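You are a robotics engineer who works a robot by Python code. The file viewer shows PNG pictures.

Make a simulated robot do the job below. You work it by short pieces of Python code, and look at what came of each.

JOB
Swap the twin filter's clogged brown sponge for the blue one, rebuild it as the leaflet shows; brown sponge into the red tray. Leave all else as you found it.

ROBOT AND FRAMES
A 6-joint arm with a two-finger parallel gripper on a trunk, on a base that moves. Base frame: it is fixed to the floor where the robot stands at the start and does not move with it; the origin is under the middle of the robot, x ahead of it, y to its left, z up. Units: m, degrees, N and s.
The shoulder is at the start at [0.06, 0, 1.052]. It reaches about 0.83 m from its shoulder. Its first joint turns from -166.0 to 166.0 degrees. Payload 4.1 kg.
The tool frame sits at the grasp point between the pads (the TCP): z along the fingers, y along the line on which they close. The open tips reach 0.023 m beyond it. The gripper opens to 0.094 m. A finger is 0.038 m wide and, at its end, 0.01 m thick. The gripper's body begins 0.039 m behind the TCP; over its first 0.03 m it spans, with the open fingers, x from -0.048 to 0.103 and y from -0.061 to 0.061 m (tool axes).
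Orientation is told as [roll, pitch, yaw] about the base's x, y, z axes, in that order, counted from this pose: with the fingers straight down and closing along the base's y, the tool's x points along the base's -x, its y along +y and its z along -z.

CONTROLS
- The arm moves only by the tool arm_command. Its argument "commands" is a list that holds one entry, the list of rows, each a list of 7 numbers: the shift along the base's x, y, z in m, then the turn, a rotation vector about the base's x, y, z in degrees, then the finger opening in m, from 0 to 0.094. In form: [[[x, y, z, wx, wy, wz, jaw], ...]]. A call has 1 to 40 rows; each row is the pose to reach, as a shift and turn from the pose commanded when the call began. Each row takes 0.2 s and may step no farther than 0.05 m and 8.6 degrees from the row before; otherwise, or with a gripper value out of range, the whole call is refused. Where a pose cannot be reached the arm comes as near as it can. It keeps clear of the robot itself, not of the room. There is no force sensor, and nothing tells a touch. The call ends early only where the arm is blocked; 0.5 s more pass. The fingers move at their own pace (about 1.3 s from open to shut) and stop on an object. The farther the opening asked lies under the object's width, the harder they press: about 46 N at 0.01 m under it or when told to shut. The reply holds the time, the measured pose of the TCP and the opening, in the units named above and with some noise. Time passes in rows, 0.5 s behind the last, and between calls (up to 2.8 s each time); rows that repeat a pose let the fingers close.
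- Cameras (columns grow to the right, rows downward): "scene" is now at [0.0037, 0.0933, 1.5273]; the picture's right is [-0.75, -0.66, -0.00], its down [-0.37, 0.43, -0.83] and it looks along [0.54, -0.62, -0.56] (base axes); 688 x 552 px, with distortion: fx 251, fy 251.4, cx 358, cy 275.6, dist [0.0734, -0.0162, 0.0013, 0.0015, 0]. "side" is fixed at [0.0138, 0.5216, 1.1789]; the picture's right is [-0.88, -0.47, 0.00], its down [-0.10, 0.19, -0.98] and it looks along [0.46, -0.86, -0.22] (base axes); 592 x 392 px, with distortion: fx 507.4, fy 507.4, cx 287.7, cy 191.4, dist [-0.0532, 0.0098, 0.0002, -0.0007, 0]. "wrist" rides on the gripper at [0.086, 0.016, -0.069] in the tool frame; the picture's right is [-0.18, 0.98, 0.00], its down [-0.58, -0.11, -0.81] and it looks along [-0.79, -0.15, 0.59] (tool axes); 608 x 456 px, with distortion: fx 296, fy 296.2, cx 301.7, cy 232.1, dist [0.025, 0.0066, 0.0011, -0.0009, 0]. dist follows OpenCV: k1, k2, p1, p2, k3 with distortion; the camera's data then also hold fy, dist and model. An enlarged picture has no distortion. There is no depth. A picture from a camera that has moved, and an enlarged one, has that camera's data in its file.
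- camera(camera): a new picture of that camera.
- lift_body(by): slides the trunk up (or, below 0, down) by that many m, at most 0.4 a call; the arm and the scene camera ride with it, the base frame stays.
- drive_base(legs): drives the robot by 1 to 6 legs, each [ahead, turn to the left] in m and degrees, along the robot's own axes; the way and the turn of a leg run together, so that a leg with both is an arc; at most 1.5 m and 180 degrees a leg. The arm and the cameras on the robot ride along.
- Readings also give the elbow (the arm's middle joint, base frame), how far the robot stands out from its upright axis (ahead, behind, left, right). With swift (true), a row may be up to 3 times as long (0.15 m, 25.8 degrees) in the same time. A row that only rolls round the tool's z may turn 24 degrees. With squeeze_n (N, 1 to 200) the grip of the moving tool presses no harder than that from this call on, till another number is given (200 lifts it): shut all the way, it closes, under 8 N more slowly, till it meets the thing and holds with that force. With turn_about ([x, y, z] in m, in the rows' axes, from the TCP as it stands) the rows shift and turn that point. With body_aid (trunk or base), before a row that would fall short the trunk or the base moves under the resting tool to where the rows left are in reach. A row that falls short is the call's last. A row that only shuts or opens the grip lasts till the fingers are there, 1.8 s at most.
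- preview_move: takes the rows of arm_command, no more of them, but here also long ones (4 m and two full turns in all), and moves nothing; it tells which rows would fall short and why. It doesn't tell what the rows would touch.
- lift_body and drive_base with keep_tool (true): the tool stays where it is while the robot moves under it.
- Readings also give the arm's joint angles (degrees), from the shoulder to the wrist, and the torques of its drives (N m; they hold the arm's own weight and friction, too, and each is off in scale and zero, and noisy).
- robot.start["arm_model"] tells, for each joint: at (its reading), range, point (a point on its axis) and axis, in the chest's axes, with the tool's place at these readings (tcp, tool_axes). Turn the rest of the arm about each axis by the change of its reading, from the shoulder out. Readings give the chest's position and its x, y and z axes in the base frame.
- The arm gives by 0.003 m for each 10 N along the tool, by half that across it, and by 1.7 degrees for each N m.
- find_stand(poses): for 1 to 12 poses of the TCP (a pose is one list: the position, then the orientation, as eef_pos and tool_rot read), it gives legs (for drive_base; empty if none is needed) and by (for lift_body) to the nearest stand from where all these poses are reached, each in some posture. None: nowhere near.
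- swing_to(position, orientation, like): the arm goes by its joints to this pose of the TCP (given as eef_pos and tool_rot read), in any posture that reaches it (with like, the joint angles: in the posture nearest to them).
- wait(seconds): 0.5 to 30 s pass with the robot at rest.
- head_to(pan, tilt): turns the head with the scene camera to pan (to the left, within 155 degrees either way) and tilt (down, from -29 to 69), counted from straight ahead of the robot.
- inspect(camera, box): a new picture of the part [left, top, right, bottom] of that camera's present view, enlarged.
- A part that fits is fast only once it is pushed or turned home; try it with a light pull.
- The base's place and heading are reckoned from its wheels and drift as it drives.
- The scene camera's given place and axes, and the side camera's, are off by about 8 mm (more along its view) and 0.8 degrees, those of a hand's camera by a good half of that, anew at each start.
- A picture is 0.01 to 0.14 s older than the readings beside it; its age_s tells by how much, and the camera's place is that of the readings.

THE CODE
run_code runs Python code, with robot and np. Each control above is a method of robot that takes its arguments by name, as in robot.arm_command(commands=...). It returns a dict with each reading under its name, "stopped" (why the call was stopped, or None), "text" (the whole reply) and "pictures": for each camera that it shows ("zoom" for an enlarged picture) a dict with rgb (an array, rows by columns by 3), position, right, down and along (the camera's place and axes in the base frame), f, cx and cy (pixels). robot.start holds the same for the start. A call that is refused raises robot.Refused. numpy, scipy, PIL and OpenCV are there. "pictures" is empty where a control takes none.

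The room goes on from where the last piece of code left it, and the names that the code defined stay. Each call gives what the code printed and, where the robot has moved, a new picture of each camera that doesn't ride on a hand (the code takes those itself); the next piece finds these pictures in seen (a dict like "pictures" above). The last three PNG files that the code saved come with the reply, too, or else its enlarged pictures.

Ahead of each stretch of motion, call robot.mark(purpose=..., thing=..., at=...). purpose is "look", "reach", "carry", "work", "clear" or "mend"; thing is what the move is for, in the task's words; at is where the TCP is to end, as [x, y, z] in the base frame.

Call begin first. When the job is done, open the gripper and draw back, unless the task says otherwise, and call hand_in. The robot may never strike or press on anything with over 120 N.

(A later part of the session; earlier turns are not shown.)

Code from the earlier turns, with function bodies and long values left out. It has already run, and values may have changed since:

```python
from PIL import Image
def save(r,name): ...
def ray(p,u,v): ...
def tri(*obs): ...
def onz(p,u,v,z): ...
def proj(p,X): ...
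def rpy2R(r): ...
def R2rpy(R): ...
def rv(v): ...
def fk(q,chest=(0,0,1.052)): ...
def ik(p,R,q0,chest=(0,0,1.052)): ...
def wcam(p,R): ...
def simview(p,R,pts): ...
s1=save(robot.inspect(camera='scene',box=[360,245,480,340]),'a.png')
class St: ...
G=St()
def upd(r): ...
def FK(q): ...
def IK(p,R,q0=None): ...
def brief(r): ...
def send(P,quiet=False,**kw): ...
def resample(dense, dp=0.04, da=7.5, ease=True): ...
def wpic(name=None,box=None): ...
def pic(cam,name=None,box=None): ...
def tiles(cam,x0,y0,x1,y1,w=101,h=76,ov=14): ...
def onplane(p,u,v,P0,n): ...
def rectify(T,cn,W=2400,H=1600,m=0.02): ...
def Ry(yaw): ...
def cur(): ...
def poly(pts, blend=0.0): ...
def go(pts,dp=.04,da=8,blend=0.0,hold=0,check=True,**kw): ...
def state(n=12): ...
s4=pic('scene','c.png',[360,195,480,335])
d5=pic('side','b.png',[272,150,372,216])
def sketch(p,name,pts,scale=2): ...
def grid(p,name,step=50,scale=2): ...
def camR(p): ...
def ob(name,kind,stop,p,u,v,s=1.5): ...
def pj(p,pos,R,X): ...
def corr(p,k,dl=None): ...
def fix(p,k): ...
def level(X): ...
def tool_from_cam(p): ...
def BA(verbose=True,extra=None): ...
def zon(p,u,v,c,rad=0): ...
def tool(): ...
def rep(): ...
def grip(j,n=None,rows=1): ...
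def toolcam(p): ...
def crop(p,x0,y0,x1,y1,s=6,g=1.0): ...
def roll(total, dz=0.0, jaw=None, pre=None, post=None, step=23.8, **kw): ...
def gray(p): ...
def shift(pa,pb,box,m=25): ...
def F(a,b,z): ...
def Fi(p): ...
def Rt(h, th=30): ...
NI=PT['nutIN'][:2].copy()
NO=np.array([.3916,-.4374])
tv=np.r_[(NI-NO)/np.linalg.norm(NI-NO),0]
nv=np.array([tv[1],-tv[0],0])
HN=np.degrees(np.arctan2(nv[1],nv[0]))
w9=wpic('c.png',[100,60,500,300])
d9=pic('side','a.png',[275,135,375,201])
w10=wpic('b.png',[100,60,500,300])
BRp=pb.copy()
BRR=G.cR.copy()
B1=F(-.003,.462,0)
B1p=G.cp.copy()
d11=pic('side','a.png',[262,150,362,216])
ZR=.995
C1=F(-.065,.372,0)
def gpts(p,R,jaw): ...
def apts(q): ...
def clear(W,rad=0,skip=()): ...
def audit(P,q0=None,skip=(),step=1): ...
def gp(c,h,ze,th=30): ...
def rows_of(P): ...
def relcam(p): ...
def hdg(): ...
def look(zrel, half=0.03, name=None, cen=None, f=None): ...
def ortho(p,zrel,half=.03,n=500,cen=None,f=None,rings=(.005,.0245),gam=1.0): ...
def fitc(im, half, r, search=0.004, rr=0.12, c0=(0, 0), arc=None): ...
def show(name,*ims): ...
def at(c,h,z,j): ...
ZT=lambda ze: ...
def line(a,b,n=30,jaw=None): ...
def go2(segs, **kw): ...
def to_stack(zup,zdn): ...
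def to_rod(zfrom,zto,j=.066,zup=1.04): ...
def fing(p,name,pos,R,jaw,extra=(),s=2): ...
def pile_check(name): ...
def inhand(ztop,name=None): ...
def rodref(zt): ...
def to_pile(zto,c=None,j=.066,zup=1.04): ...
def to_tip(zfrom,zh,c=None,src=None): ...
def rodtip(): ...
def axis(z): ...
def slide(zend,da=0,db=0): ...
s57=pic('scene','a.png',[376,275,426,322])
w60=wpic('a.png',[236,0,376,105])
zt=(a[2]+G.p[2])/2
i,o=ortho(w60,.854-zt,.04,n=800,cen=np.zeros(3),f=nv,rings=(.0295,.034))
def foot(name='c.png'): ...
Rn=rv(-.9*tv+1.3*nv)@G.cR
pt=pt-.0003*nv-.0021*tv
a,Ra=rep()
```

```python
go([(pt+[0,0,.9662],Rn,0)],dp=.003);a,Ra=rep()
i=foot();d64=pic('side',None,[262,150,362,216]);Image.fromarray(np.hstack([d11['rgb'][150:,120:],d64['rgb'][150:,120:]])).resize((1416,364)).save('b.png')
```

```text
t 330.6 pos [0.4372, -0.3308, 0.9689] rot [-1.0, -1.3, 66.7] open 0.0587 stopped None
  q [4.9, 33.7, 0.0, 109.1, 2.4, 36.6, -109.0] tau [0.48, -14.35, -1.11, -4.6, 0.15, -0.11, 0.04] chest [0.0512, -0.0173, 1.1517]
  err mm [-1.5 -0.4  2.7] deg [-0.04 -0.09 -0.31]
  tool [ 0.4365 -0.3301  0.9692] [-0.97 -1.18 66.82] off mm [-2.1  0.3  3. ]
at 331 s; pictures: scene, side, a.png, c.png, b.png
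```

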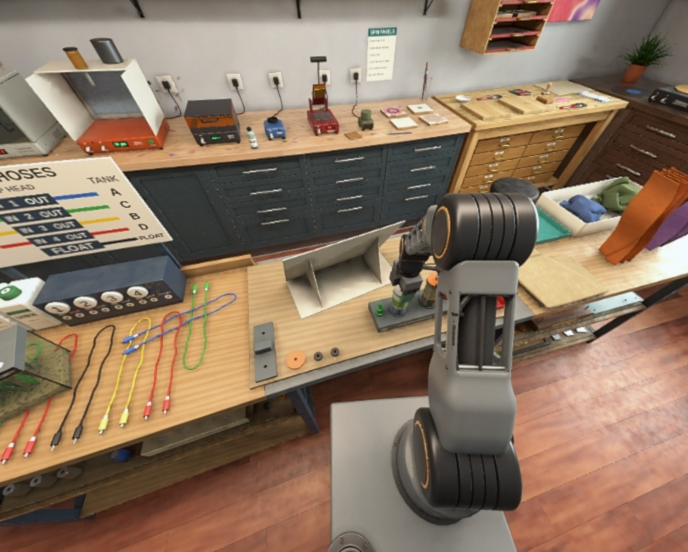

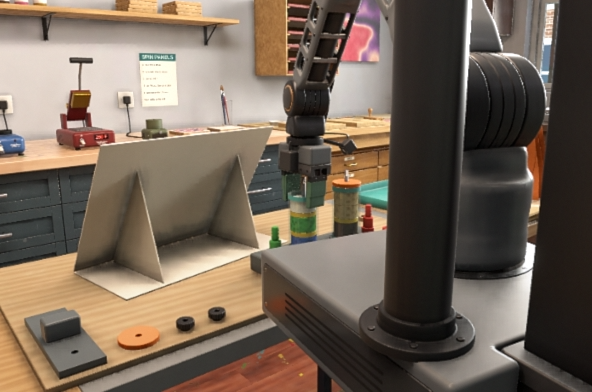

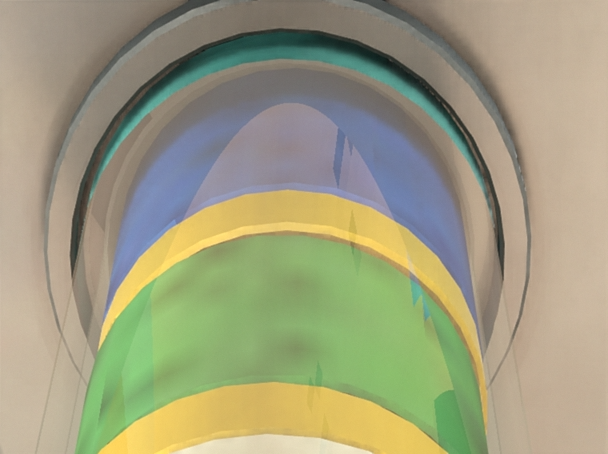

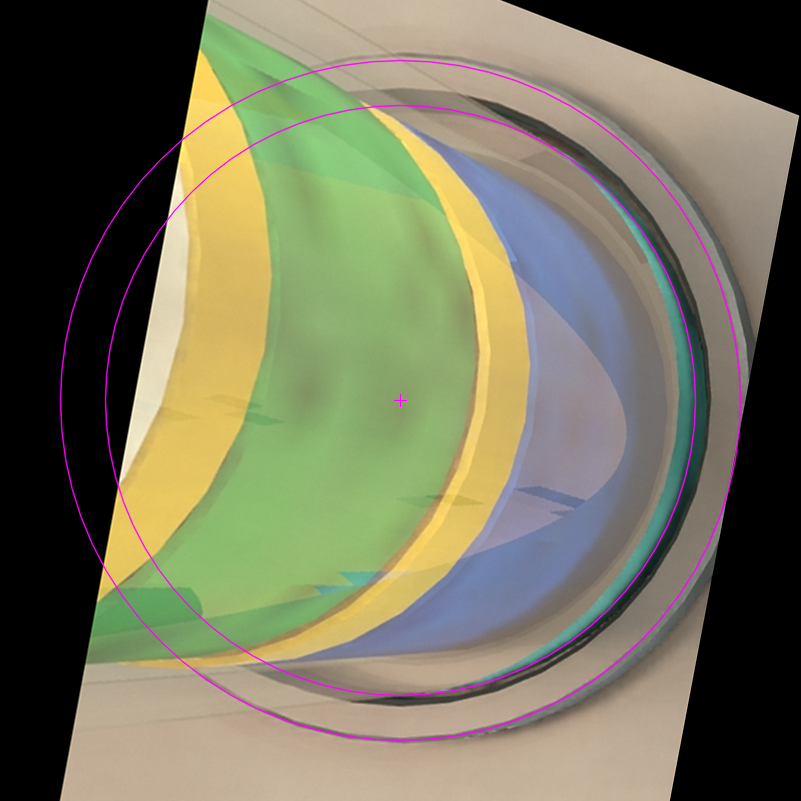

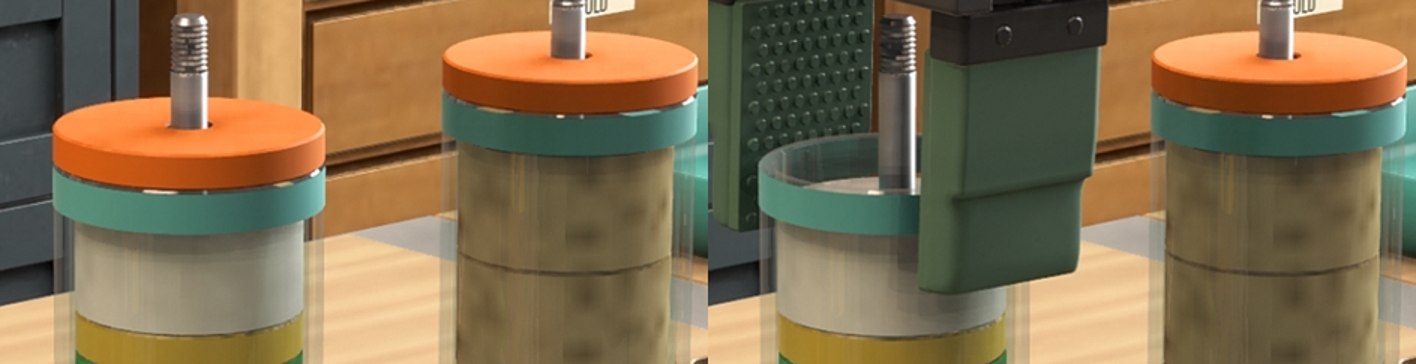

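```python
robot.mark(purpose='clear',thing='clear tube',at=[*NI,1.04])
grip(.074);RV=Ry(HN+90)
C2=C1-.001*tv+.0003*nv
robot.mark(purpose='reach',thing='orange cap',at=list(C2+[0,0,.837]))
go2([([(pt+[0,0,1.035],RV,.074),(F(-.03,.15,1.04),RV,.074),(C2+[0,0,.92],RV,.074),(C2+[0,0,.85],RV,.074)],.035,.022),([(C2+[0,0,.837],RV,.074)],.006,0)])
d65=pic('side',None,[262,150,362,216]);print('tube vs before',shift(d11,d65,(160,275,330,305),m=20))
grip(0,20);assert .055<G.o<.06;a,Ra=rep();ZC=(a[2]+G.p[2])/2
robot.mark(purpose='carry',thing='orange cap',at=[*NI,.989])
pc=F(.0003,.001,0)
go2([([(C2+[0,0,.92],RV,0),(F(-.02,.15,1.05),RV,0),(F(0,.02,1.052),RV,0),(pc+[0,0,1.047],RV,0),(pc+[0,0,1.034],RV,0)],.035,.016),([(pc+[0,0,1.0245],RV,0)],.005,0)]);a,Ra=rep()
w66=wpic('b.png',[170,40,440,240]);d66=pic('side','a.png',[255,145,355,211]);s66=pic('scene','c.png',[382,262,432,302])
```

```text
t 331.4 pos [0.4377, -0.3299, 0.9659] rot [-0.8, -1.4, 66.8] open 0.0737 stopped None
  q [4.9, 33.9, 0.0, 108.9, 2.4, 36.8, -109.0] tau [0.8, -15.49, -1.16, -5.13, 0.13, 0.14, 0.04] chest [0.0514, -0.0174, 1.1516]
  err mm [-1.   0.5 -0.3] deg [ 0.13  0.05 -0.2 ]
t 335.9 pos [0.5212, 0.0353, 0.8352] rot [-0.1, 0.0, 66.8] open 0.0737 stopped None
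  q [-47.1, 52.7, 0.0, 105.5, -0.2, 21.7, -55.0] tau [1.15, -17.06, -1.01, -3.69, 0.12, 0.24, 0.0] chest [0.0515, -0.0173, 1.1516]
  err mm [-1.1 -0.8 -1.8] deg [-0.04 -0.09 -0.2 ]
tube vs before (array([-3.13,  5.53]), 0.639)
t 337.3 pos [0.5224, 0.0349, 0.8355] rot [0.0, 0.0, 66.8] open 0.0578 stopped None
  q [-47.1, 52.6, 0.0, 105.5, -0.1, 21.9, -55.1] tau [0.5, -16.87, -0.96, -4.01, 0.18, 0.23, 0.04] chest [0.0515, -0.0173, 1.1516]
  err mm [ 0.1 -1.2 -1.5] deg [ 0.   0.  -0.2]
  tool [0.5199 0.0358 0.8363] [-0.03  0.09 66.78] off mm [-2.5 -0.3 -0.7]
t 341.2 pos [0.437, -0.331, 1.0261] rot [0.0, 0.0, 66.8] open 0.0577 stopped None
  q [4.4, 26.6, 0.0, 108.3, -0.1, 45.1, -106.6] tau [0.94, -15.46, -1.09, -5.9, 0.15, 0.03, 0.02] chest [0.0515, -0.0175, 1.1516]
  err mm [-0.6 -1.1  1.6] deg [ 0.   0.  -0.2]
  tool [ 0.4354 -0.3306  1.0249] [ 0.02  0.03 66.75] off mm [-2.2 -0.6  0.4]
at 341 s; pictures: scene, side, b.png, a.png, c.png
```

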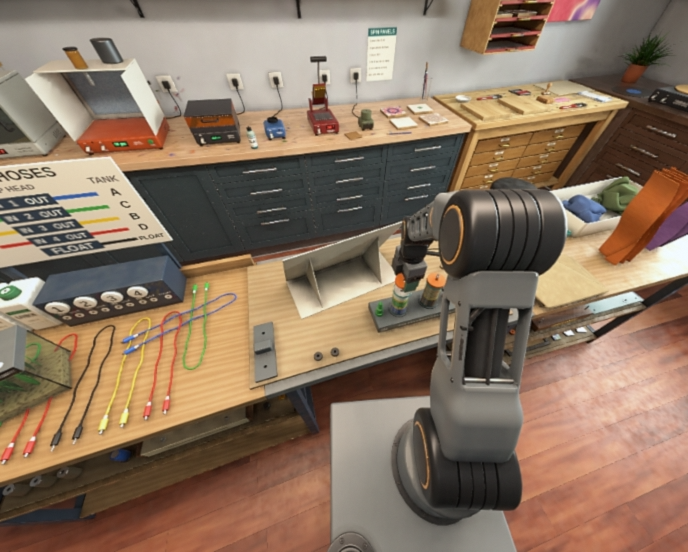

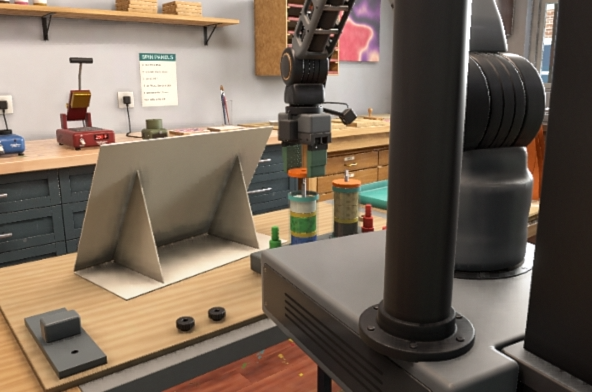

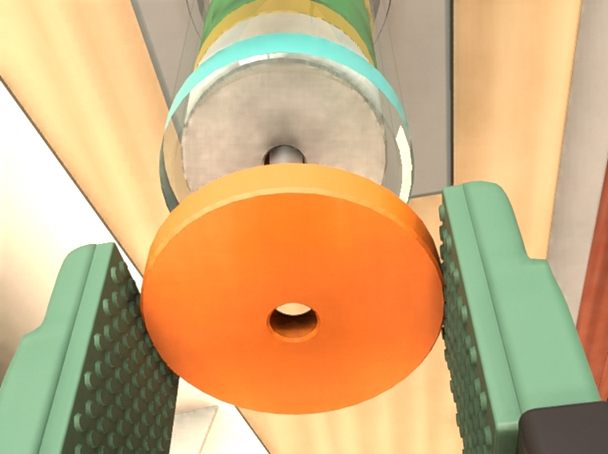

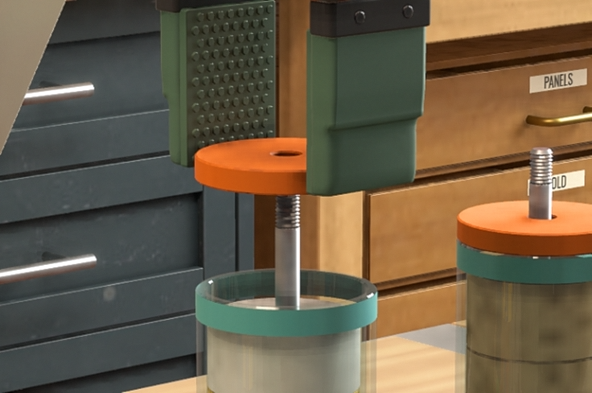

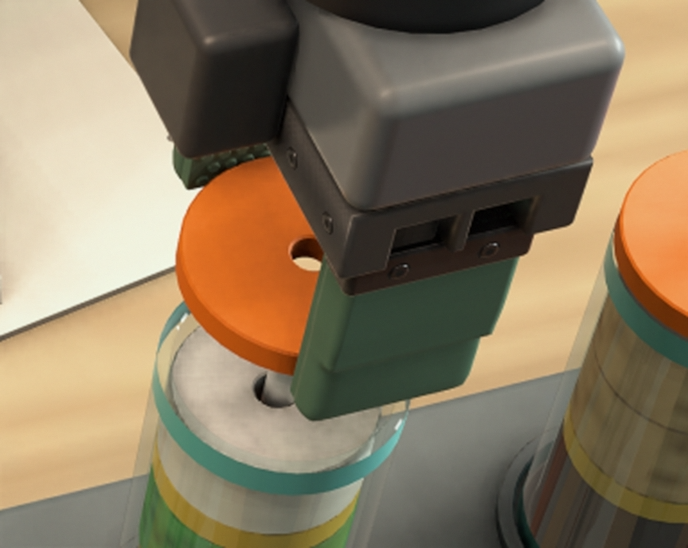

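```python
Z=fix(d66,'d');zc=zon(Z,285,194,NI,.029);ztop=zon(Z,285,153,NI);print('cap bottom',zc,'top',ztop,'band',zon(Z,286,335,NI,.0295))
zt=1.0252;q=relcam(w66)
def nt(v): return np.array([v@nv,v@tv])*1e3
hc=nt(onz(q,293.5,321,ztop-zt));rd=nt(onz(q,286.5,163,.9545-zt));print('hole',hc,'rod',rd)
i,o=ortho(w66,ztop-zt,.04,cen=np.zeros(3),f=nv,rings=(.005,.029));print(fitc(i,.04,.0285,rr=.04))
lat=-np.array(Z['right']);o_,d_=ray(Z,287,200);lat=np.array([-d_[1],d_[0],0]);lat/=np.linalg.norm(lat);print('side lateral',lat@nv,lat@tv)
print(d66['rgb'][172,188:200,0],d66['rgb'][240,270:304].mean(1).round())
```

```text
cap bottom 1.0001 top 1.0079 band 0.9547
hole [0.08334196 1.33904971] rod [1.62908417 0.25706957]
(array([ 0.24,  1.83, 28.96]), 12.6)
side lateral 0.6513448030335633 0.7587818840491439
[ 70  71  70  71  73  83 133 195 209 212 213 212] [ 42.  41.  43.  38.  50.  86. 106. 107. 106. 107. 104. 102. 101. 100.  98.  96.  93.  92.  90.  88.  88.  93. 102. 113. 122. 151. 213. 255. 255. 218. 107.
  90.  93.  93.]
at 341 s; pictures: none, as the robot has not moved
```

```python
pc=pc+.0013*nv-.0019*tv
go([(pc+[0,0,1.0218],RV,0)]);a,Ra=rep()
w67=wpic('b.png',[170,40,440,240]);d67=pic('side','a.png',[255,145,355,211])
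def edge(row,x0,x1):
    g=np.abs(np.diff(row[x0:x1].astype(float),axis=0)).sum(1);i=g.argmax();w=g[max(0,i-1):i+2];return x0+.5+(np.arange(max(0,i-1),max(0,i-1)+len(w))*w).sum()/w.sum()
print('cap left',edge(d66['rgb'][172],185,210),edge(d67['rgb'][181],185,210),'rod',edge(d67['rgb'][250],268,282),edge(d67['rgb'][250],295,308))
print(shift(w66,w67,(190,35,390,150),m=15))
```

```text
t 341.7 pos [0.438, -0.3332, 1.0226] rot [0.0, 0.0, 66.8] open 0.0577 stopped None
  q [4.5, 27.3, 0.0, 107.9, 0.0, 44.8, -106.7] tau [0.82, -15.53, -0.95, -5.82, 0.12, 0.02, 0.08] chest [0.0516, -0.0176, 1.1516]
  err mm [-0.  -1.   0.8] deg [ 0.   0.  -0.2]
  tool [ 0.4359 -0.3327  1.0229] [-0.04 -0.06 66.83] off mm [-2.1 -0.6  1.1]
cap left 194.4035532994924 194.61822660098522 rod 274.5990099009901 299.35510204081635
(array([ 7.88, 12.87]), 0.893)
at 342 s; pictures: scene, side, b.png, a.png
```

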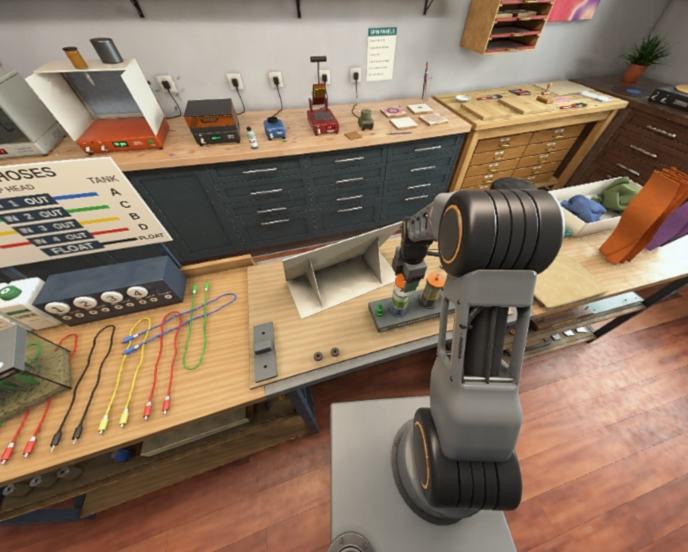

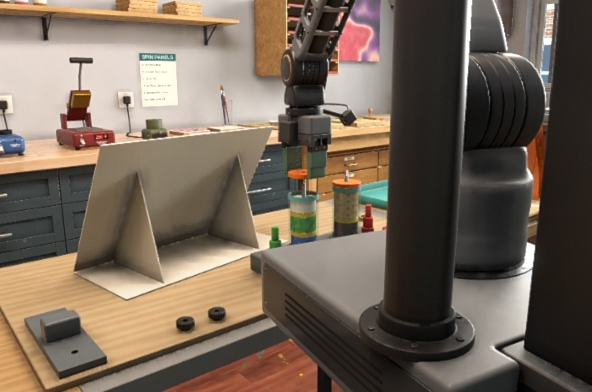

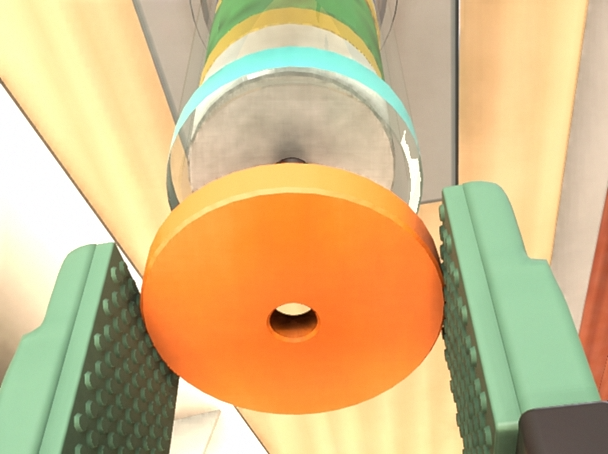

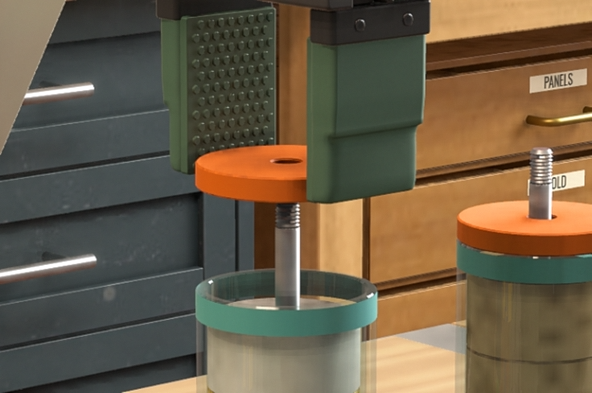

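```python
pc=pc-.0002*nv-.0007*tv
go([(pc+[0,0,1.02],RV,0),(pc+[0,0,1.011],RV,0)],dp=.003);a,Ra=rep()
w68=wpic('b.png',[170,40,440,240]);d68=pic('side','a.png',[255,145,355,211])
```

```text
t 343.0 pos [0.4363, -0.3339, 1.0112] rot [0.0, 0.0, 66.8] open 0.0577 stopped None
  q [4.7, 28.5, 0.0, 108.1, 0.0, 43.3, -106.8] tau [0.33, -15.52, -1.13, -5.44, 0.05, 0.07, 0.05] chest [0.0515, -0.0174, 1.1516]
  err mm [-1.3 -1.2  0.2] deg [ 0.   0.  -0.2]
  tool [ 0.4361 -0.3326  1.0132] [-0.05  0.02 66.8 ] off mm [-1.5  0.1  2.2]
at 343 s; pictures: scene, side, b.png, a.png
```

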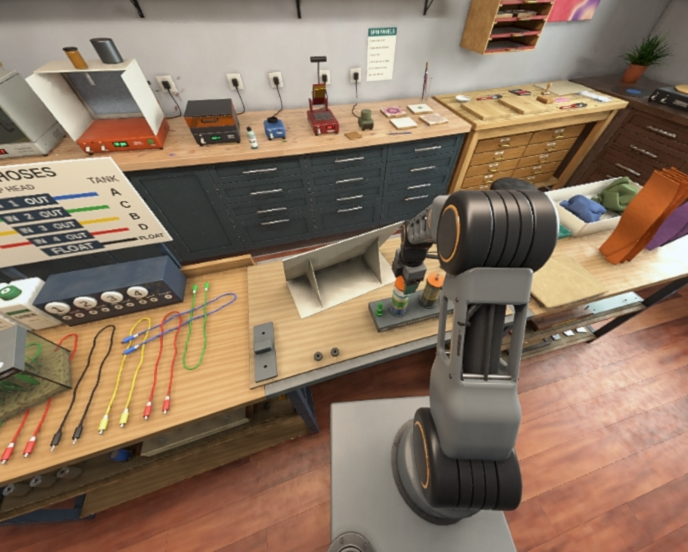

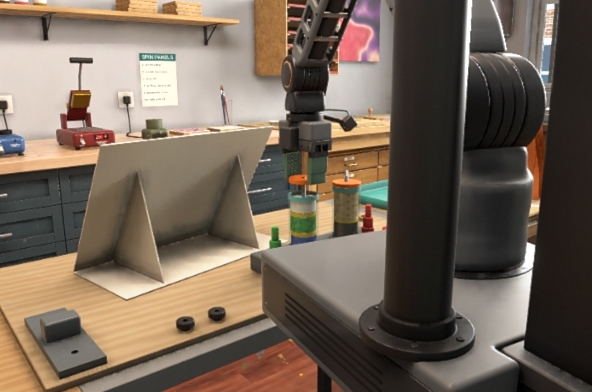

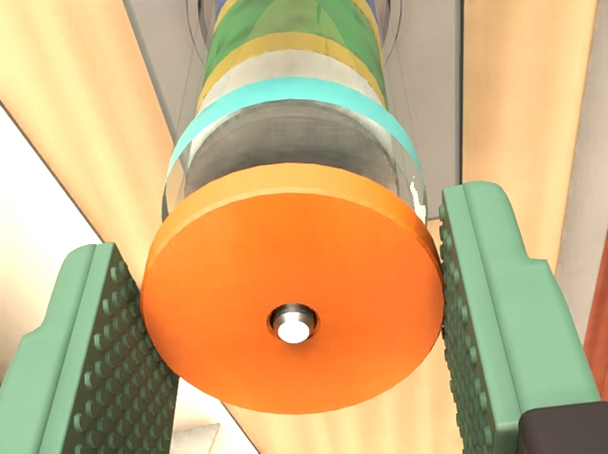

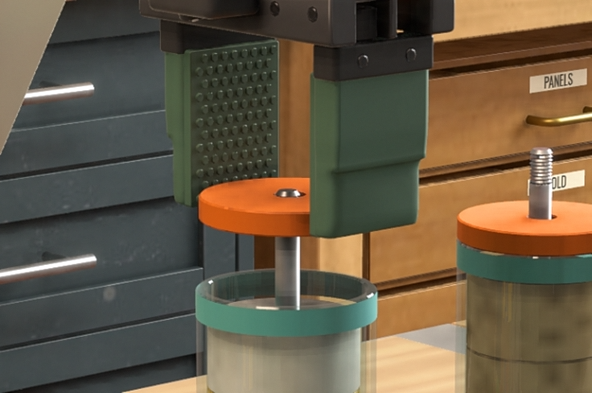

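```python
pc=pc+.0004*tv
go([(pc+[0,0,.9886],RV,0)],dp=.006);rep()
robot.mark(purpose='clear',thing='orange cap',at=[*NI,1.04])
grip(.072)
robot.mark(purpose='reach',thing='bridge',at=list(B1p))
go2([([(pc+[0,0,1.04],RV,.072),(F(-.03,.2,1.04),RV,.048),(B1+[0,0,.94],RV,.048),(B1+[0,0,.89],RV,.048)],.035,.022)]);a,Ra=rep()
d69=pic('side',None,[262,150,362,216]);Image.fromarray(np.hstack([d11['rgb'][150:,120:],d69['rgb'][150:,120:]])).resize((1416,364)).save('a.png')
w69=wpic('b.png',[100,20,500,300]);zt=(a[2]+G.p[2])/2
for s in (-1,1):
    cen=s*.058*nv;w=look(.8235-zt,.014,cen=cen,f=nv);i,o=ortho(w,.8235-zt,.014,cen=cen,f=nv,rings=(.005,));print(fitc(i,.014,.005));
show('c.png',o)
```

```text
t 344.3 pos [0.4364, -0.3321, 0.9888] rot [0.0, -0.1, 66.8] open 0.0577 stopped None
  q [4.7, 31.3, 0.0, 108.4, 0.1, 40.4, -107.0] tau [2.15, -15.19, -0.65, -6.05, -0.28, -0.17, 0.04] chest [0.0516, -0.0173, 1.1516]
  err mm [-1.3  0.3  0.2] deg [ 0.09 -0.04 -0.2 ]
  tool [ 0.4359 -0.3336  0.99  ] [ 0.05 -0.06 66.82] off mm [-1.8 -1.2  1.4]
t 345.2 pos [0.4361, -0.3325, 0.9883] rot [0.0, 0.0, 66.8] open 0.0717 stopped None
  q [4.7, 31.3, 0.0, 108.5, 0.1, 40.2, -107.0] tau [0.42, -15.86, -1.16, -5.51, 0.03, 0.19, 0.02] chest [0.0514, -0.0174, 1.1516]
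  err mm [-1.6 -0.1 -0.3] deg [ 0.   0.  -0.2]
t 349.9 pos [0.6124, 0.093, 0.8883] rot [0.0, 0.1, 67.1] open 0.0479 stopped None
  q [-51.2, 56.8, 0.0, 81.6, -0.2, 41.6, -51.2] tau [0.92, -19.53, -0.93, -5.83, 0.07, 0.19, -0.02] chest [0.0516, -0.0173, 1.1516]
  err mm [-2.3 -2.7 -1.7] deg [-0.09  0.04  0.1 ]
  tool [0.6129 0.0932 0.8881] [-0.19  0.1  67.2 ] off mm [-1.8 -2.5 -1.9]
(array([0.46, 2.33, 4.82]), 12.1)
(array([0.3 , 2.82, 4.8 ]), 13.4)
at 350 s; pictures: scene, side, a.png, b.png, c.png
```

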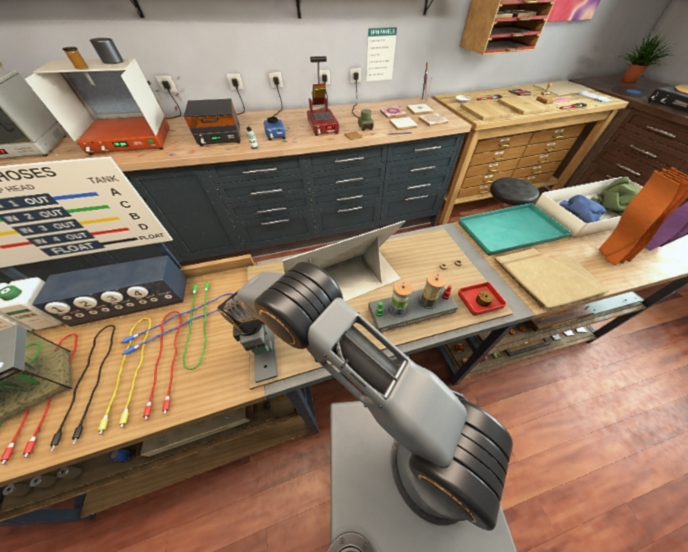

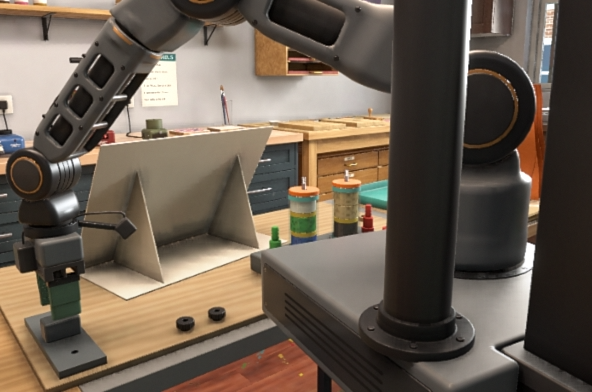

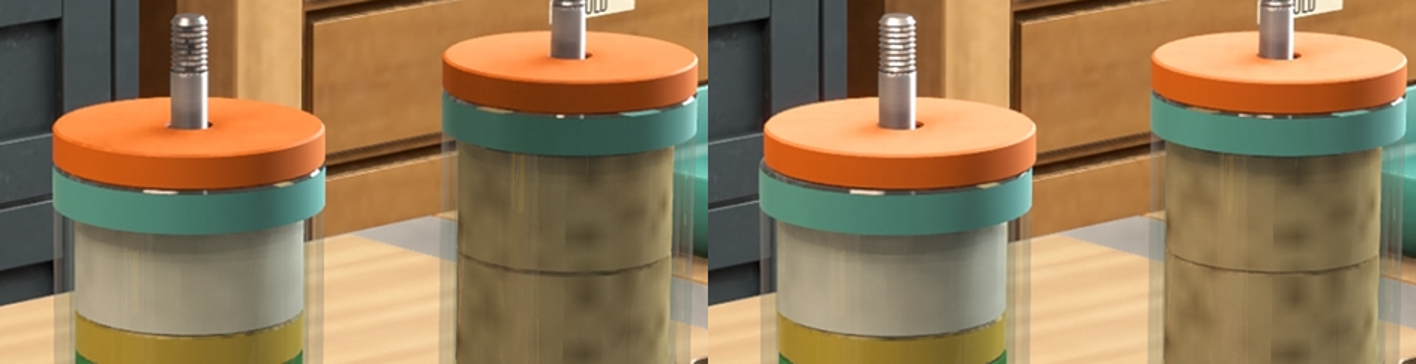

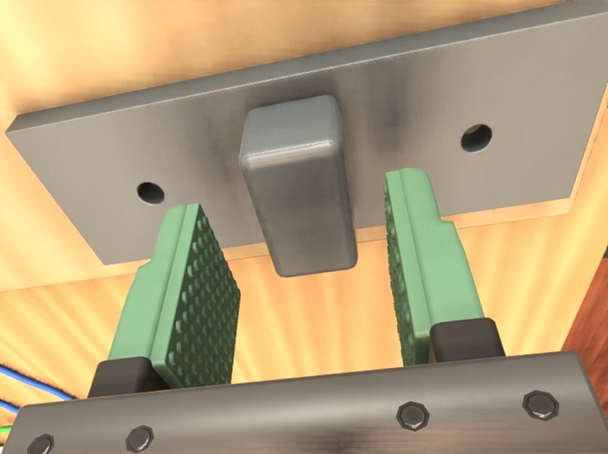

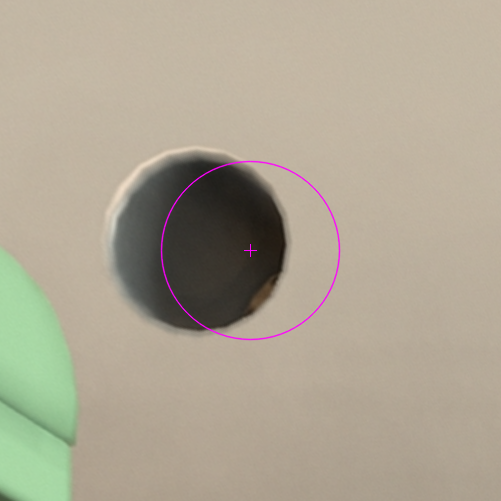

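```python
B2=B1+.0005*tv
go([(B2+[0,0,.8535],RV,.046)],dp=.012);grip(0,30);assert .027<G.o<.032;a,Ra=rep()
robot.mark(purpose='carry',thing='bridge',at=list(BRp+[0,0,1.0115]))
pb=BRp.copy()
go2([([(B2+[0,0,.92],RV,0),(F(-.03,.38,1.0),Ry(55),0),(F(-.03,.15,1.075),Ry(15),0),(pb+[0,0,1.075],BRR,0),(pb+[0,0,1.052],BRR,0)],.035,.022),([(pb+[0,0,1.040],BRR,0)],.005,0)]);a,Ra=rep()
w70=wpic('b.png',[100,60,500,300]);d70=pic('side','a.png',[275,135,375,201]);w70t=wpic('c.png',[130,0,480,200])
```

```text
t 351.5 pos [0.6154, 0.0942, 0.8528] rot [0.0, 0.2, 67.2] open 0.0457 stopped None
  q [-51.2, 61.8, 0.0, 78.8, -0.3, 39.5, -51.2] tau [0.76, -20.33, -1.12, -5.73, 0.09, 0.24, 0.05] chest [0.0515, -0.0173, 1.1516]
  err mm [ 0.5 -2.  -0.7] deg [-0.18  0.08  0.2 ]
t 352.9 pos [0.6155, 0.0947, 0.8525] rot [0.0, 0.2, 67.2] open 0.0297 stopped None
  q [-51.2, 61.9, 0.0, 78.7, -0.2, 39.6, -51.2] tau [0.63, -20.33, -1.0, -5.84, 0.09, 0.23, 0.13] chest [0.0515, -0.0173, 1.1516]
  err mm [ 0.6 -1.5 -1. ] deg [-0.18  0.08  0.2 ]
  tool [0.6127 0.0948 0.8534] [ 0.07  0.13 67.24] off mm [-2.1 -1.4 -0.1]
t 357.8 pos [0.4161, -0.3864, 1.0398] rot [0.3, 0.0, -22.8] open 0.0297 stopped None
  q [11.4, 28.4, 0.0, 102.3, 0.3, 49.5, -24.1] tau [0.22, -15.91, -1.1, -6.8, 0.19, 0.06, 0.13] chest [0.0515, -0.0175, 1.1516]
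  err mm [ 1.3 -1.6 -0.2] deg [ 0.28 -0.12  0.2 ]
  tool [ 0.4133 -0.3852  1.0395] [  0.24   0.06 -22.9 ] off mm [-1.5 -0.3 -0.5]
at 358 s; pictures: scene, side, b.png, a.png, c.png
```

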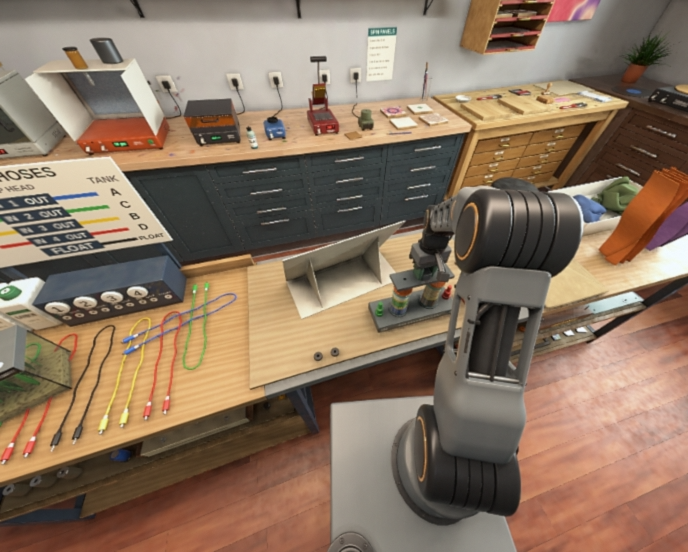

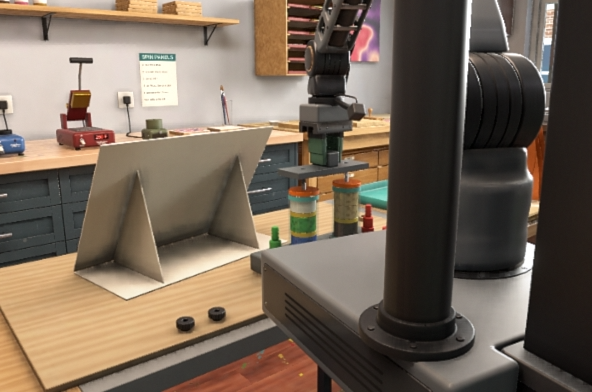

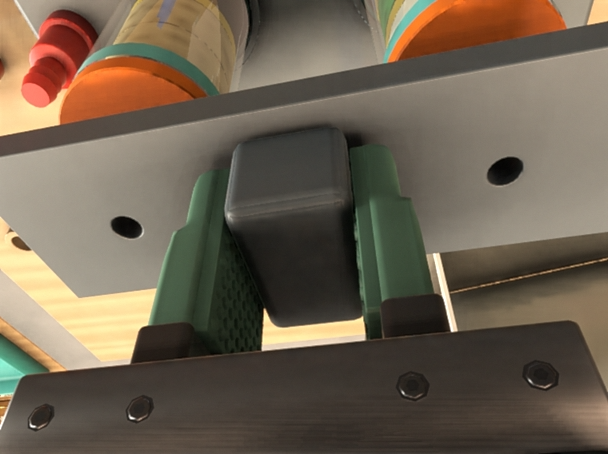

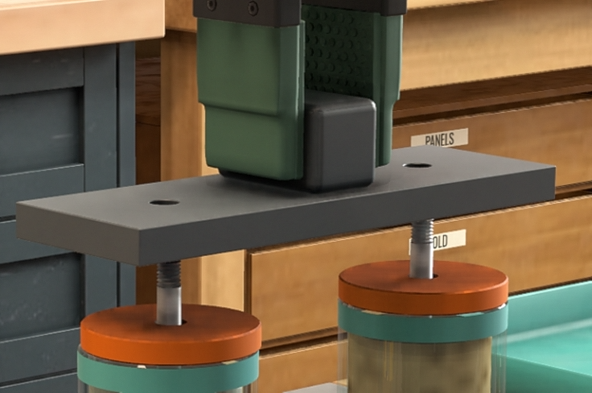

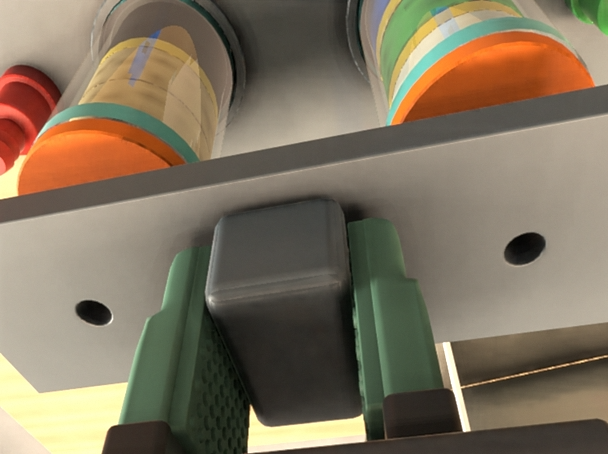

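```python
Z=fix(d70,'d');zb=zon(Z,164,202,NI);zb2=zon(Z,416.5,165,NO);print('bridge top',zb,zb2)
Z9=fix(d9,'d');z9=zon(Z9,169,269,NI);print('then',z9)
# TCP heights from the same screw on the gripper
zt10=1.0168;q10=relcam(w10);q70=relcam(w70);zt70=1.0396
rI=nt(onz(q10,517,186,ZR-zt10));rO=nt(onz(q10,118,244,ZR-zt10));red=nt(onz(q10,19,121,.9103-zt10));print(rI,rO,red,red-rO)
red2=nt(onz(q70,37,94,.9103-zt70));hI=nt(onz(q70,505,171,zb-zt70));hO=nt(onz(q70,126.5,227,zb-zt70));print(hI,hO,red2,'OUT rod now',red2-(red-rO),'hole-rod',hO-(red2-(red-rO)))
for nm,c,h in(('OUT',-.058*tv,hO),('IN',.058*tv,hI)):
    i,o=ortho(w70t,.9715-zt70,.04,cen=c,f=nv,rings=(.029,));r_,s=fitc(i,.04,.0284,rr=.02,arc=(25,155));print(nm,'cap centre',r_[:2]+nt(c),r_[2],'hole',h)
```

```text
bridge top 1.0113 1.0106
then 0.9892
[ 0.81874111 59.22988826] [  0.43085267 -58.59073618] [  -1.97862644 -126.10069404] [ -2.4094791  -67.50995786]
[ 0.14403202 57.74841344] [ -0.18051876 -56.89479249] [  -1.75545149 -126.11458437] OUT rod now [  0.65402762 -58.60462651] hole-rod [-0.83454638  1.70983401]
OUT cap centre [ -3.62 -58.7 ] 27.61 hole [ -0.18051876 -56.89479249]
IN cap centre [-4.37 55.8 ] 28.89 hole [ 0.14403202 57.74841344]
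at 358 s; pictures: none, as the robot has not moved
```

```python
pb=pb-.0003*nv-.0019*tv
go([(pb+[0,0,1.0375],BRR,0)]);a,Ra=rep()
d71=pic('side','c.png',[275,135,375,201]);s1_,c1=shift(d70,d71,(140,194,190,210),m=15);s2_,c2=shift(d70,d71,(395,158,440,172),m=15);print(s1_,c1,s2_,c2)
w71=wpic(None,[100,60,500,300]);print('red moved',shift(w70,w71,(20,15,95,105),m=18))
lat=(5.5-s1_[0])*.325;print('left over mm',lat)
if abs(lat)<1.0:
    go([(pb+[0,0,1.027],BRR,0)],dp=.003);rep()
    w72=wpic('b.png',[100,60,500,300]);d72=pic('side','a.png',[275,135,375,201])
```

```text
t 358.5 pos [0.415, -0.3859, 1.038] rot [0.3, 0.0, -22.8] open 0.0297 stopped None
  q [11.6, 28.7, 0.0, 102.2, 0.3, 49.2, -24.4] tau [0.65, -17.22, -0.98, -6.53, 0.06, 0.14, 0.04] chest [0.0515, -0.0174, 1.1516]
  err mm [1.2 0.6 0.5] deg [ 0.28 -0.12  0.2 ]
  tool [ 0.4136 -0.3874  1.0389] [  0.27   0.01 -22.83] off mm [-0.1 -0.9  1.4]
[5.86 7.33] 0.971 [5.15 7.03] 0.994
red moved (array([2.48, 2.23]), 0.981)
left over mm -0.1170000000000001
t 359.5 pos [0.4142, -0.3889, 1.0362] rot [0.0, -0.4, -22.9] open 0.0297 stopped None
  q [11.8, 28.8, 0.0, 102.3, 0.3, 48.6, -24.5] tau [2.17, -5.7, -0.94, -1.75, -0.18, -0.15, -0.02] chest [0.0505, -0.0162, 1.1513]
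  err mm [ 0.4 -2.4  9.2] deg [-0.16 -0.37  0.1 ]
  tool [ 0.4125 -0.3876  1.0384] [ -0.02  -0.48 -22.94] off mm [-1.2 -1.1 11.4]
at 360 s; pictures: scene, side, c.png, b.png, a.png
```

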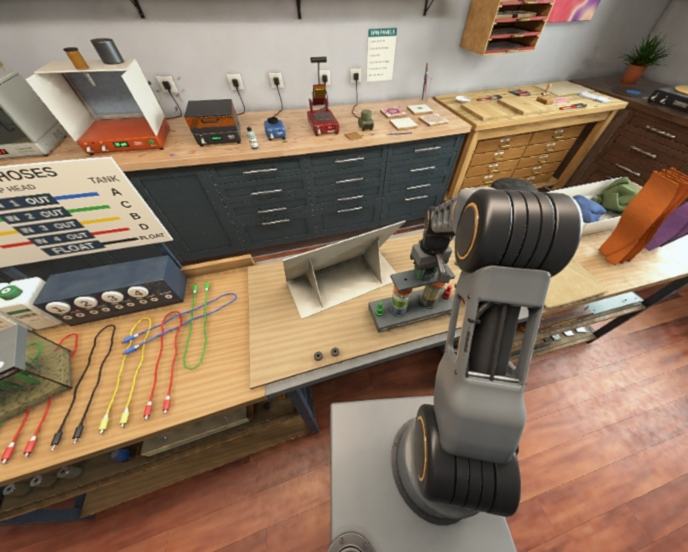

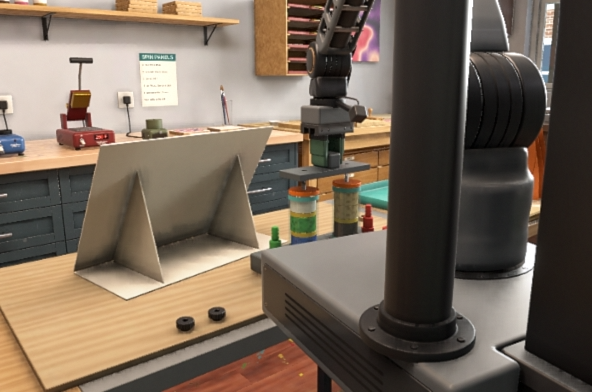

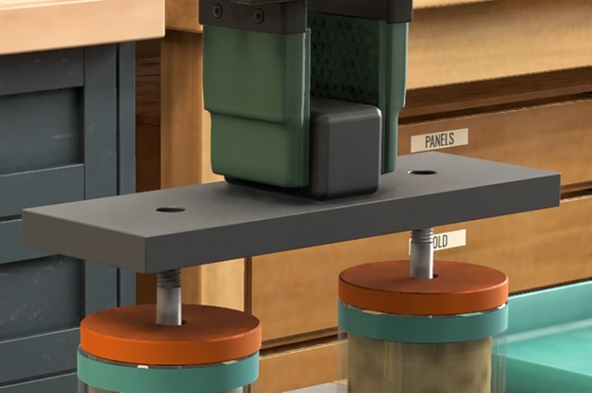

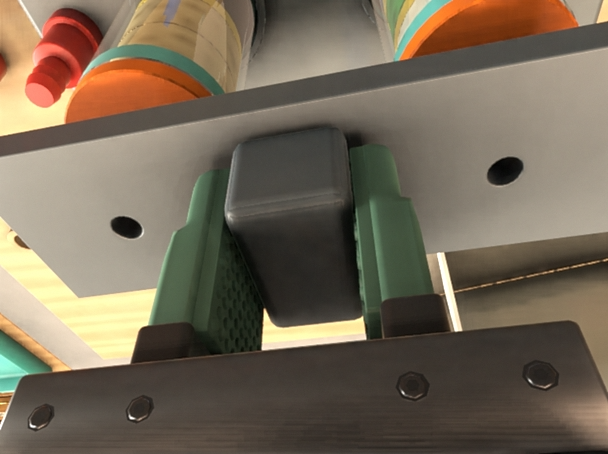

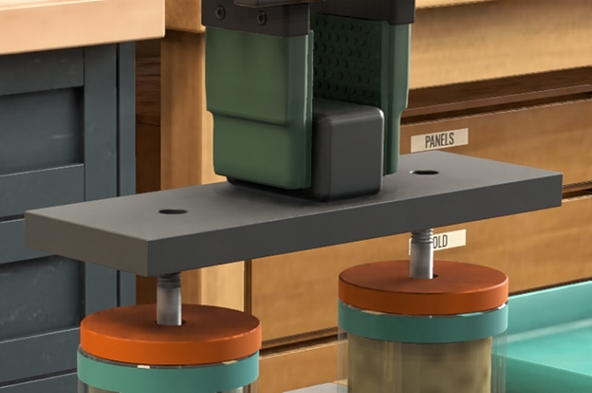

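```python
s72=pic('scene','a.png',[380,250,450,305])
w72b=wpic('b.png',[100,0,310,160]);w72c=wpic('c.png',[300,0,510,160])
```

```text
at 360 s; pictures: a.png, b.png, c.png
```

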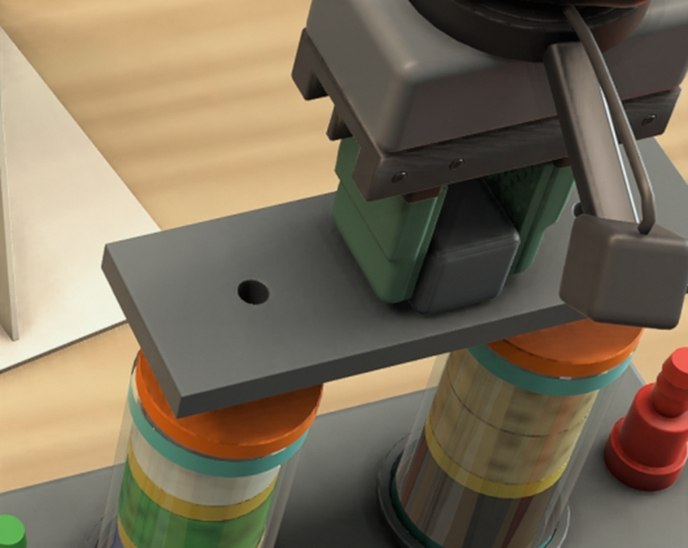

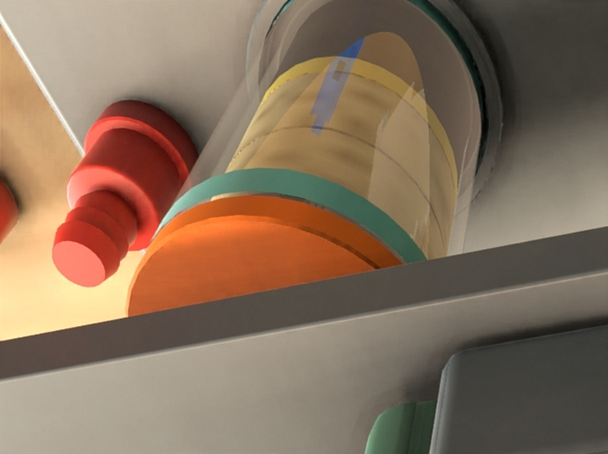

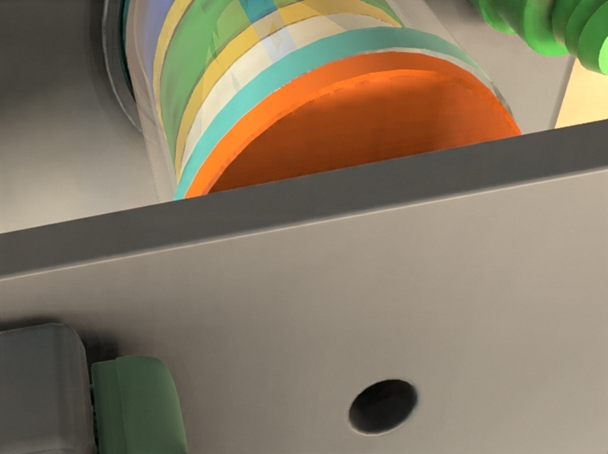

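```python
Sx=fix(s72,'s');Dx=fix(d72,'d');S0=fix(s1,'s');D0=fix(d5,'d');S4=fix(s4,'s')
def fr(x): return (Fi(x[0])*1e3).round(1),x[1]
print('now  far',fr(tri((Sx,107,244),(Dx,25,211))),'near',fr(tri((Sx,181,397),(Dx,148,241))),'hole',fr(tri((Sx,253,292),(Dx,173,212))))
print('then far',fr(tri((S0,169,203),(D0,39,198))),'near',fr(tri((S0,211,291),(D0,161,229))))
print('then far',fr(tri((S4,225,334),(D0,39,198))),'near',fr(tri((S4,251,391),(D0,161,229))))
print('rod tip',fr(tri((fix(s57,'s'),382,86),(fix(d11,'d'),246,162))))
# wrist: near edge of the bridge against the OUT cap, now and when it sat on the rods
for nm,w,zt,zb in(('now',w72b,1.0372,1.0075),('then',w9,1.0112,.9835),('then+6',w10,1.0168,.9892)):
    i,o=ortho(w,.9105-zt,.02,cen=-.128*tv,f=nv,rings=(.0055,));print(nm,'red tip',fitc(i,.02,.0052,search=.008,rr=.1))
```

```text
now  far (array([  33.3,   32.5, 1007.7]), [0.0003, 0.0003]) near (array([ -28.7,   33.1, 1006.8]), [0.0001, 0.0001]) hole (array([   2.5,   -4. , 1007.2]), [0.0, 0.0])
then far (array([ 31.8,  36.1, 983.4]), [0.0002, 0.0002]) near (array([-30.2,  36.8, 983.3]), [0.0004, 0.0004])
then far (array([ 30.7,  36.7, 983.6]), [0.0, 0.0]) near (array([-29. ,  37.3, 983.3]), [0.0015, 0.0015])
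rod tip (array([  1.6,  -1.4, 994.8]), [0.0001, 0.0001])
now red tip (array([-0.77,  3.22,  5.92]), 12.0)
then red tip (array([-0.46,  0.75,  5.65]), 7.2)
then+6 red tip (array([-1.65, -0.66,  5.75]), 7.8)
at 360 s; pictures: none, as the robot has not moved
```

```python
robot.mark(purpose='mend',thing='bridge',at=list(BRp+[0,0,1.0115]))
pb0=pb.copy();pb=pb+.0019*tv-.0014*nv
go([(pb0+[0,0,1.039],BRR,0),(pb+[0,0,1.039],BRR,0)],dp=.005);a,Ra=rep()
def bridge_off():
    s=pic('scene','b.png',[380,250,450,305]);d=pic('side','a.png',[275,135,375,201]);out=[]
    for (us,vs),(ud,vd) in(((107,244),(25,211)),((181,397),(148,241)),((253,292),(173,212))):
        a_,ca=shift(s72,s,(us-22,vs-22,us+22,vs+22),m=40);b_,cb=shift(d72,d,(ud-(14 if ud<100 else 24),vd-12,ud+24,vd+12),m=30)
        out.append(Fi(tri((fix(s,'s'),us+a_[0],vs+a_[1]),(fix(d,'d'),ud+b_[0],vd+b_[1]))[0])*1e3);print(a_,ca,b_,cb)
    out=np.array(out);print('corners vs seated',(out[:2,:2]-[[31.8,36.1],[-30.2,36.8]]).round(1),'hole vs rod',(out[2,:2]-[1.6,-1.4]).round(1),'z',out[:,2].round(1))
    print('OUT hole lateral px',425+shift(d72,d,(402,165,448,179),m=30)[0][0]-421.5)
    return out
o=bridge_off()
```

```text
t 361.4 pos [0.4121, -0.3852, 1.0375] rot [0.3, 0.0, -22.9] open 0.0297 stopped None
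  q [11.8, 28.3, 0.0, 102.9, 0.3, 49.0, -24.5] tau [0.9, -16.91, -0.88, -6.57, 0.09, 0.09, 0.05] chest [0.0526, -0.016, 1.1518]
  err mm [-1.1 -1.  -1.5] deg [ 0.28 -0.12  0.1 ]
  tool [ 0.4113 -0.3849  1.038 ] [  0.18  -0.05 -22.95] off mm [-2.  -0.8 -1. ]
[-0.71  6.11] 0.997 [ 3.43 -0.84] 0.965
[-0.01  6.21] 0.989 [ 2.37 -2.37] 0.991
[0.03 6.08] 0.998 [ 2.45 -1.27] 0.977
corners vs seated [[-1.2 -2.8]
 [-0.9 -2.7]] hole vs rod [-1.6 -1.6] z [1008.5 1008.  1008.1]
OUT hole lateral px 6.819999999999993
at 361 s; pictures: scene, side, b.png, a.png
```

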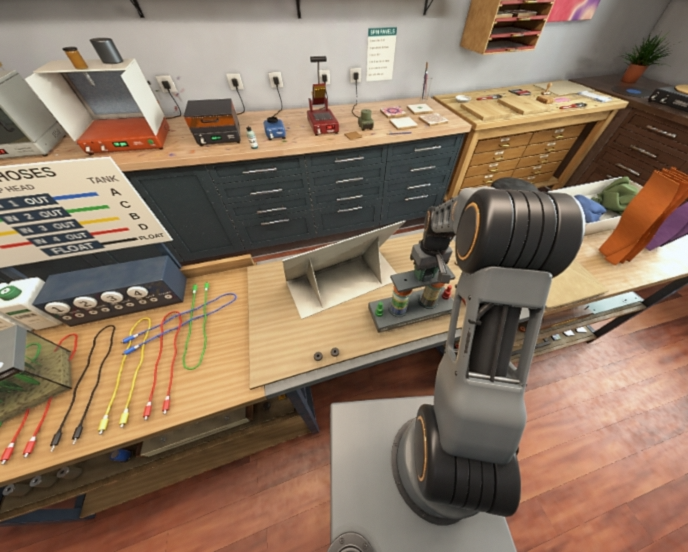

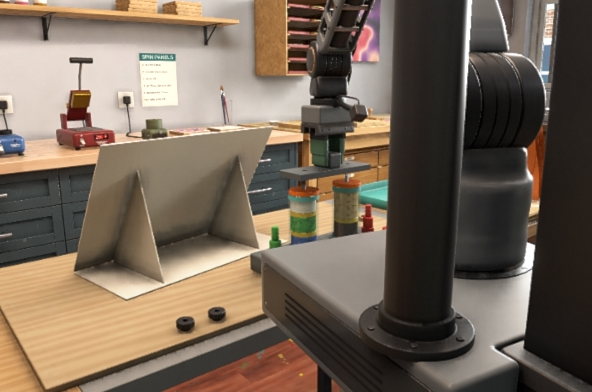

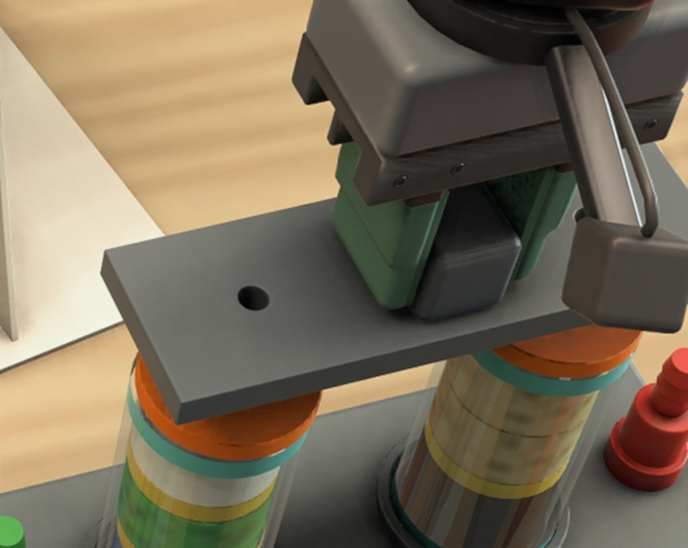

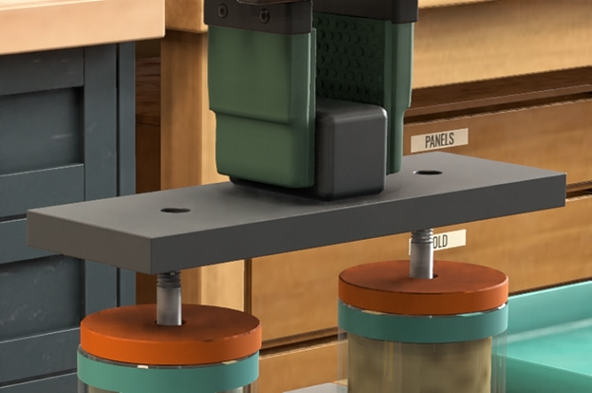

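```python
pb=pb+.0016*tv+.0011*nv
go([(pb+[0,0,1.0388],BRR,0)]);a,Ra=rep()
o=bridge_off()
```

```text
t 361.8 pos [0.413, -0.3842, 1.0383] rot [0.3, 0.0, -22.9] open 0.0297 stopped None
  q [11.6, 28.2, 0.0, 102.8, 0.3, 49.0, -24.4] tau [0.59, -16.95, -0.79, -6.66, 0.03, 0.2, 0.07] chest [0.0526, -0.0159, 1.1518]
  err mm [-1.9 -1.1 -0.5] deg [ 0.28 -0.12  0.1 ]
  tool [ 0.4122 -0.3858  1.0379] [  0.3   -0.11 -22.91] off mm [-2.6 -2.7 -0.9]
[-3.75  4.88] 0.997 [ 2.34 -1.95] 0.847
[-3.22  5.02] 0.986 [-0.09 -3.7 ] 0.993
[-2.87  4.84] 0.998 [ 0.07 -2.51] 0.953
corners vs seated [[-1.  -1.9]
 [-0.6 -1.8]] hole vs rod [-1.3 -0.8] z [1009.  1008.5 1008.5]
OUT hole lateral px 4.339999999999975
at 362 s; pictures: scene, side, b.png, a.png
```

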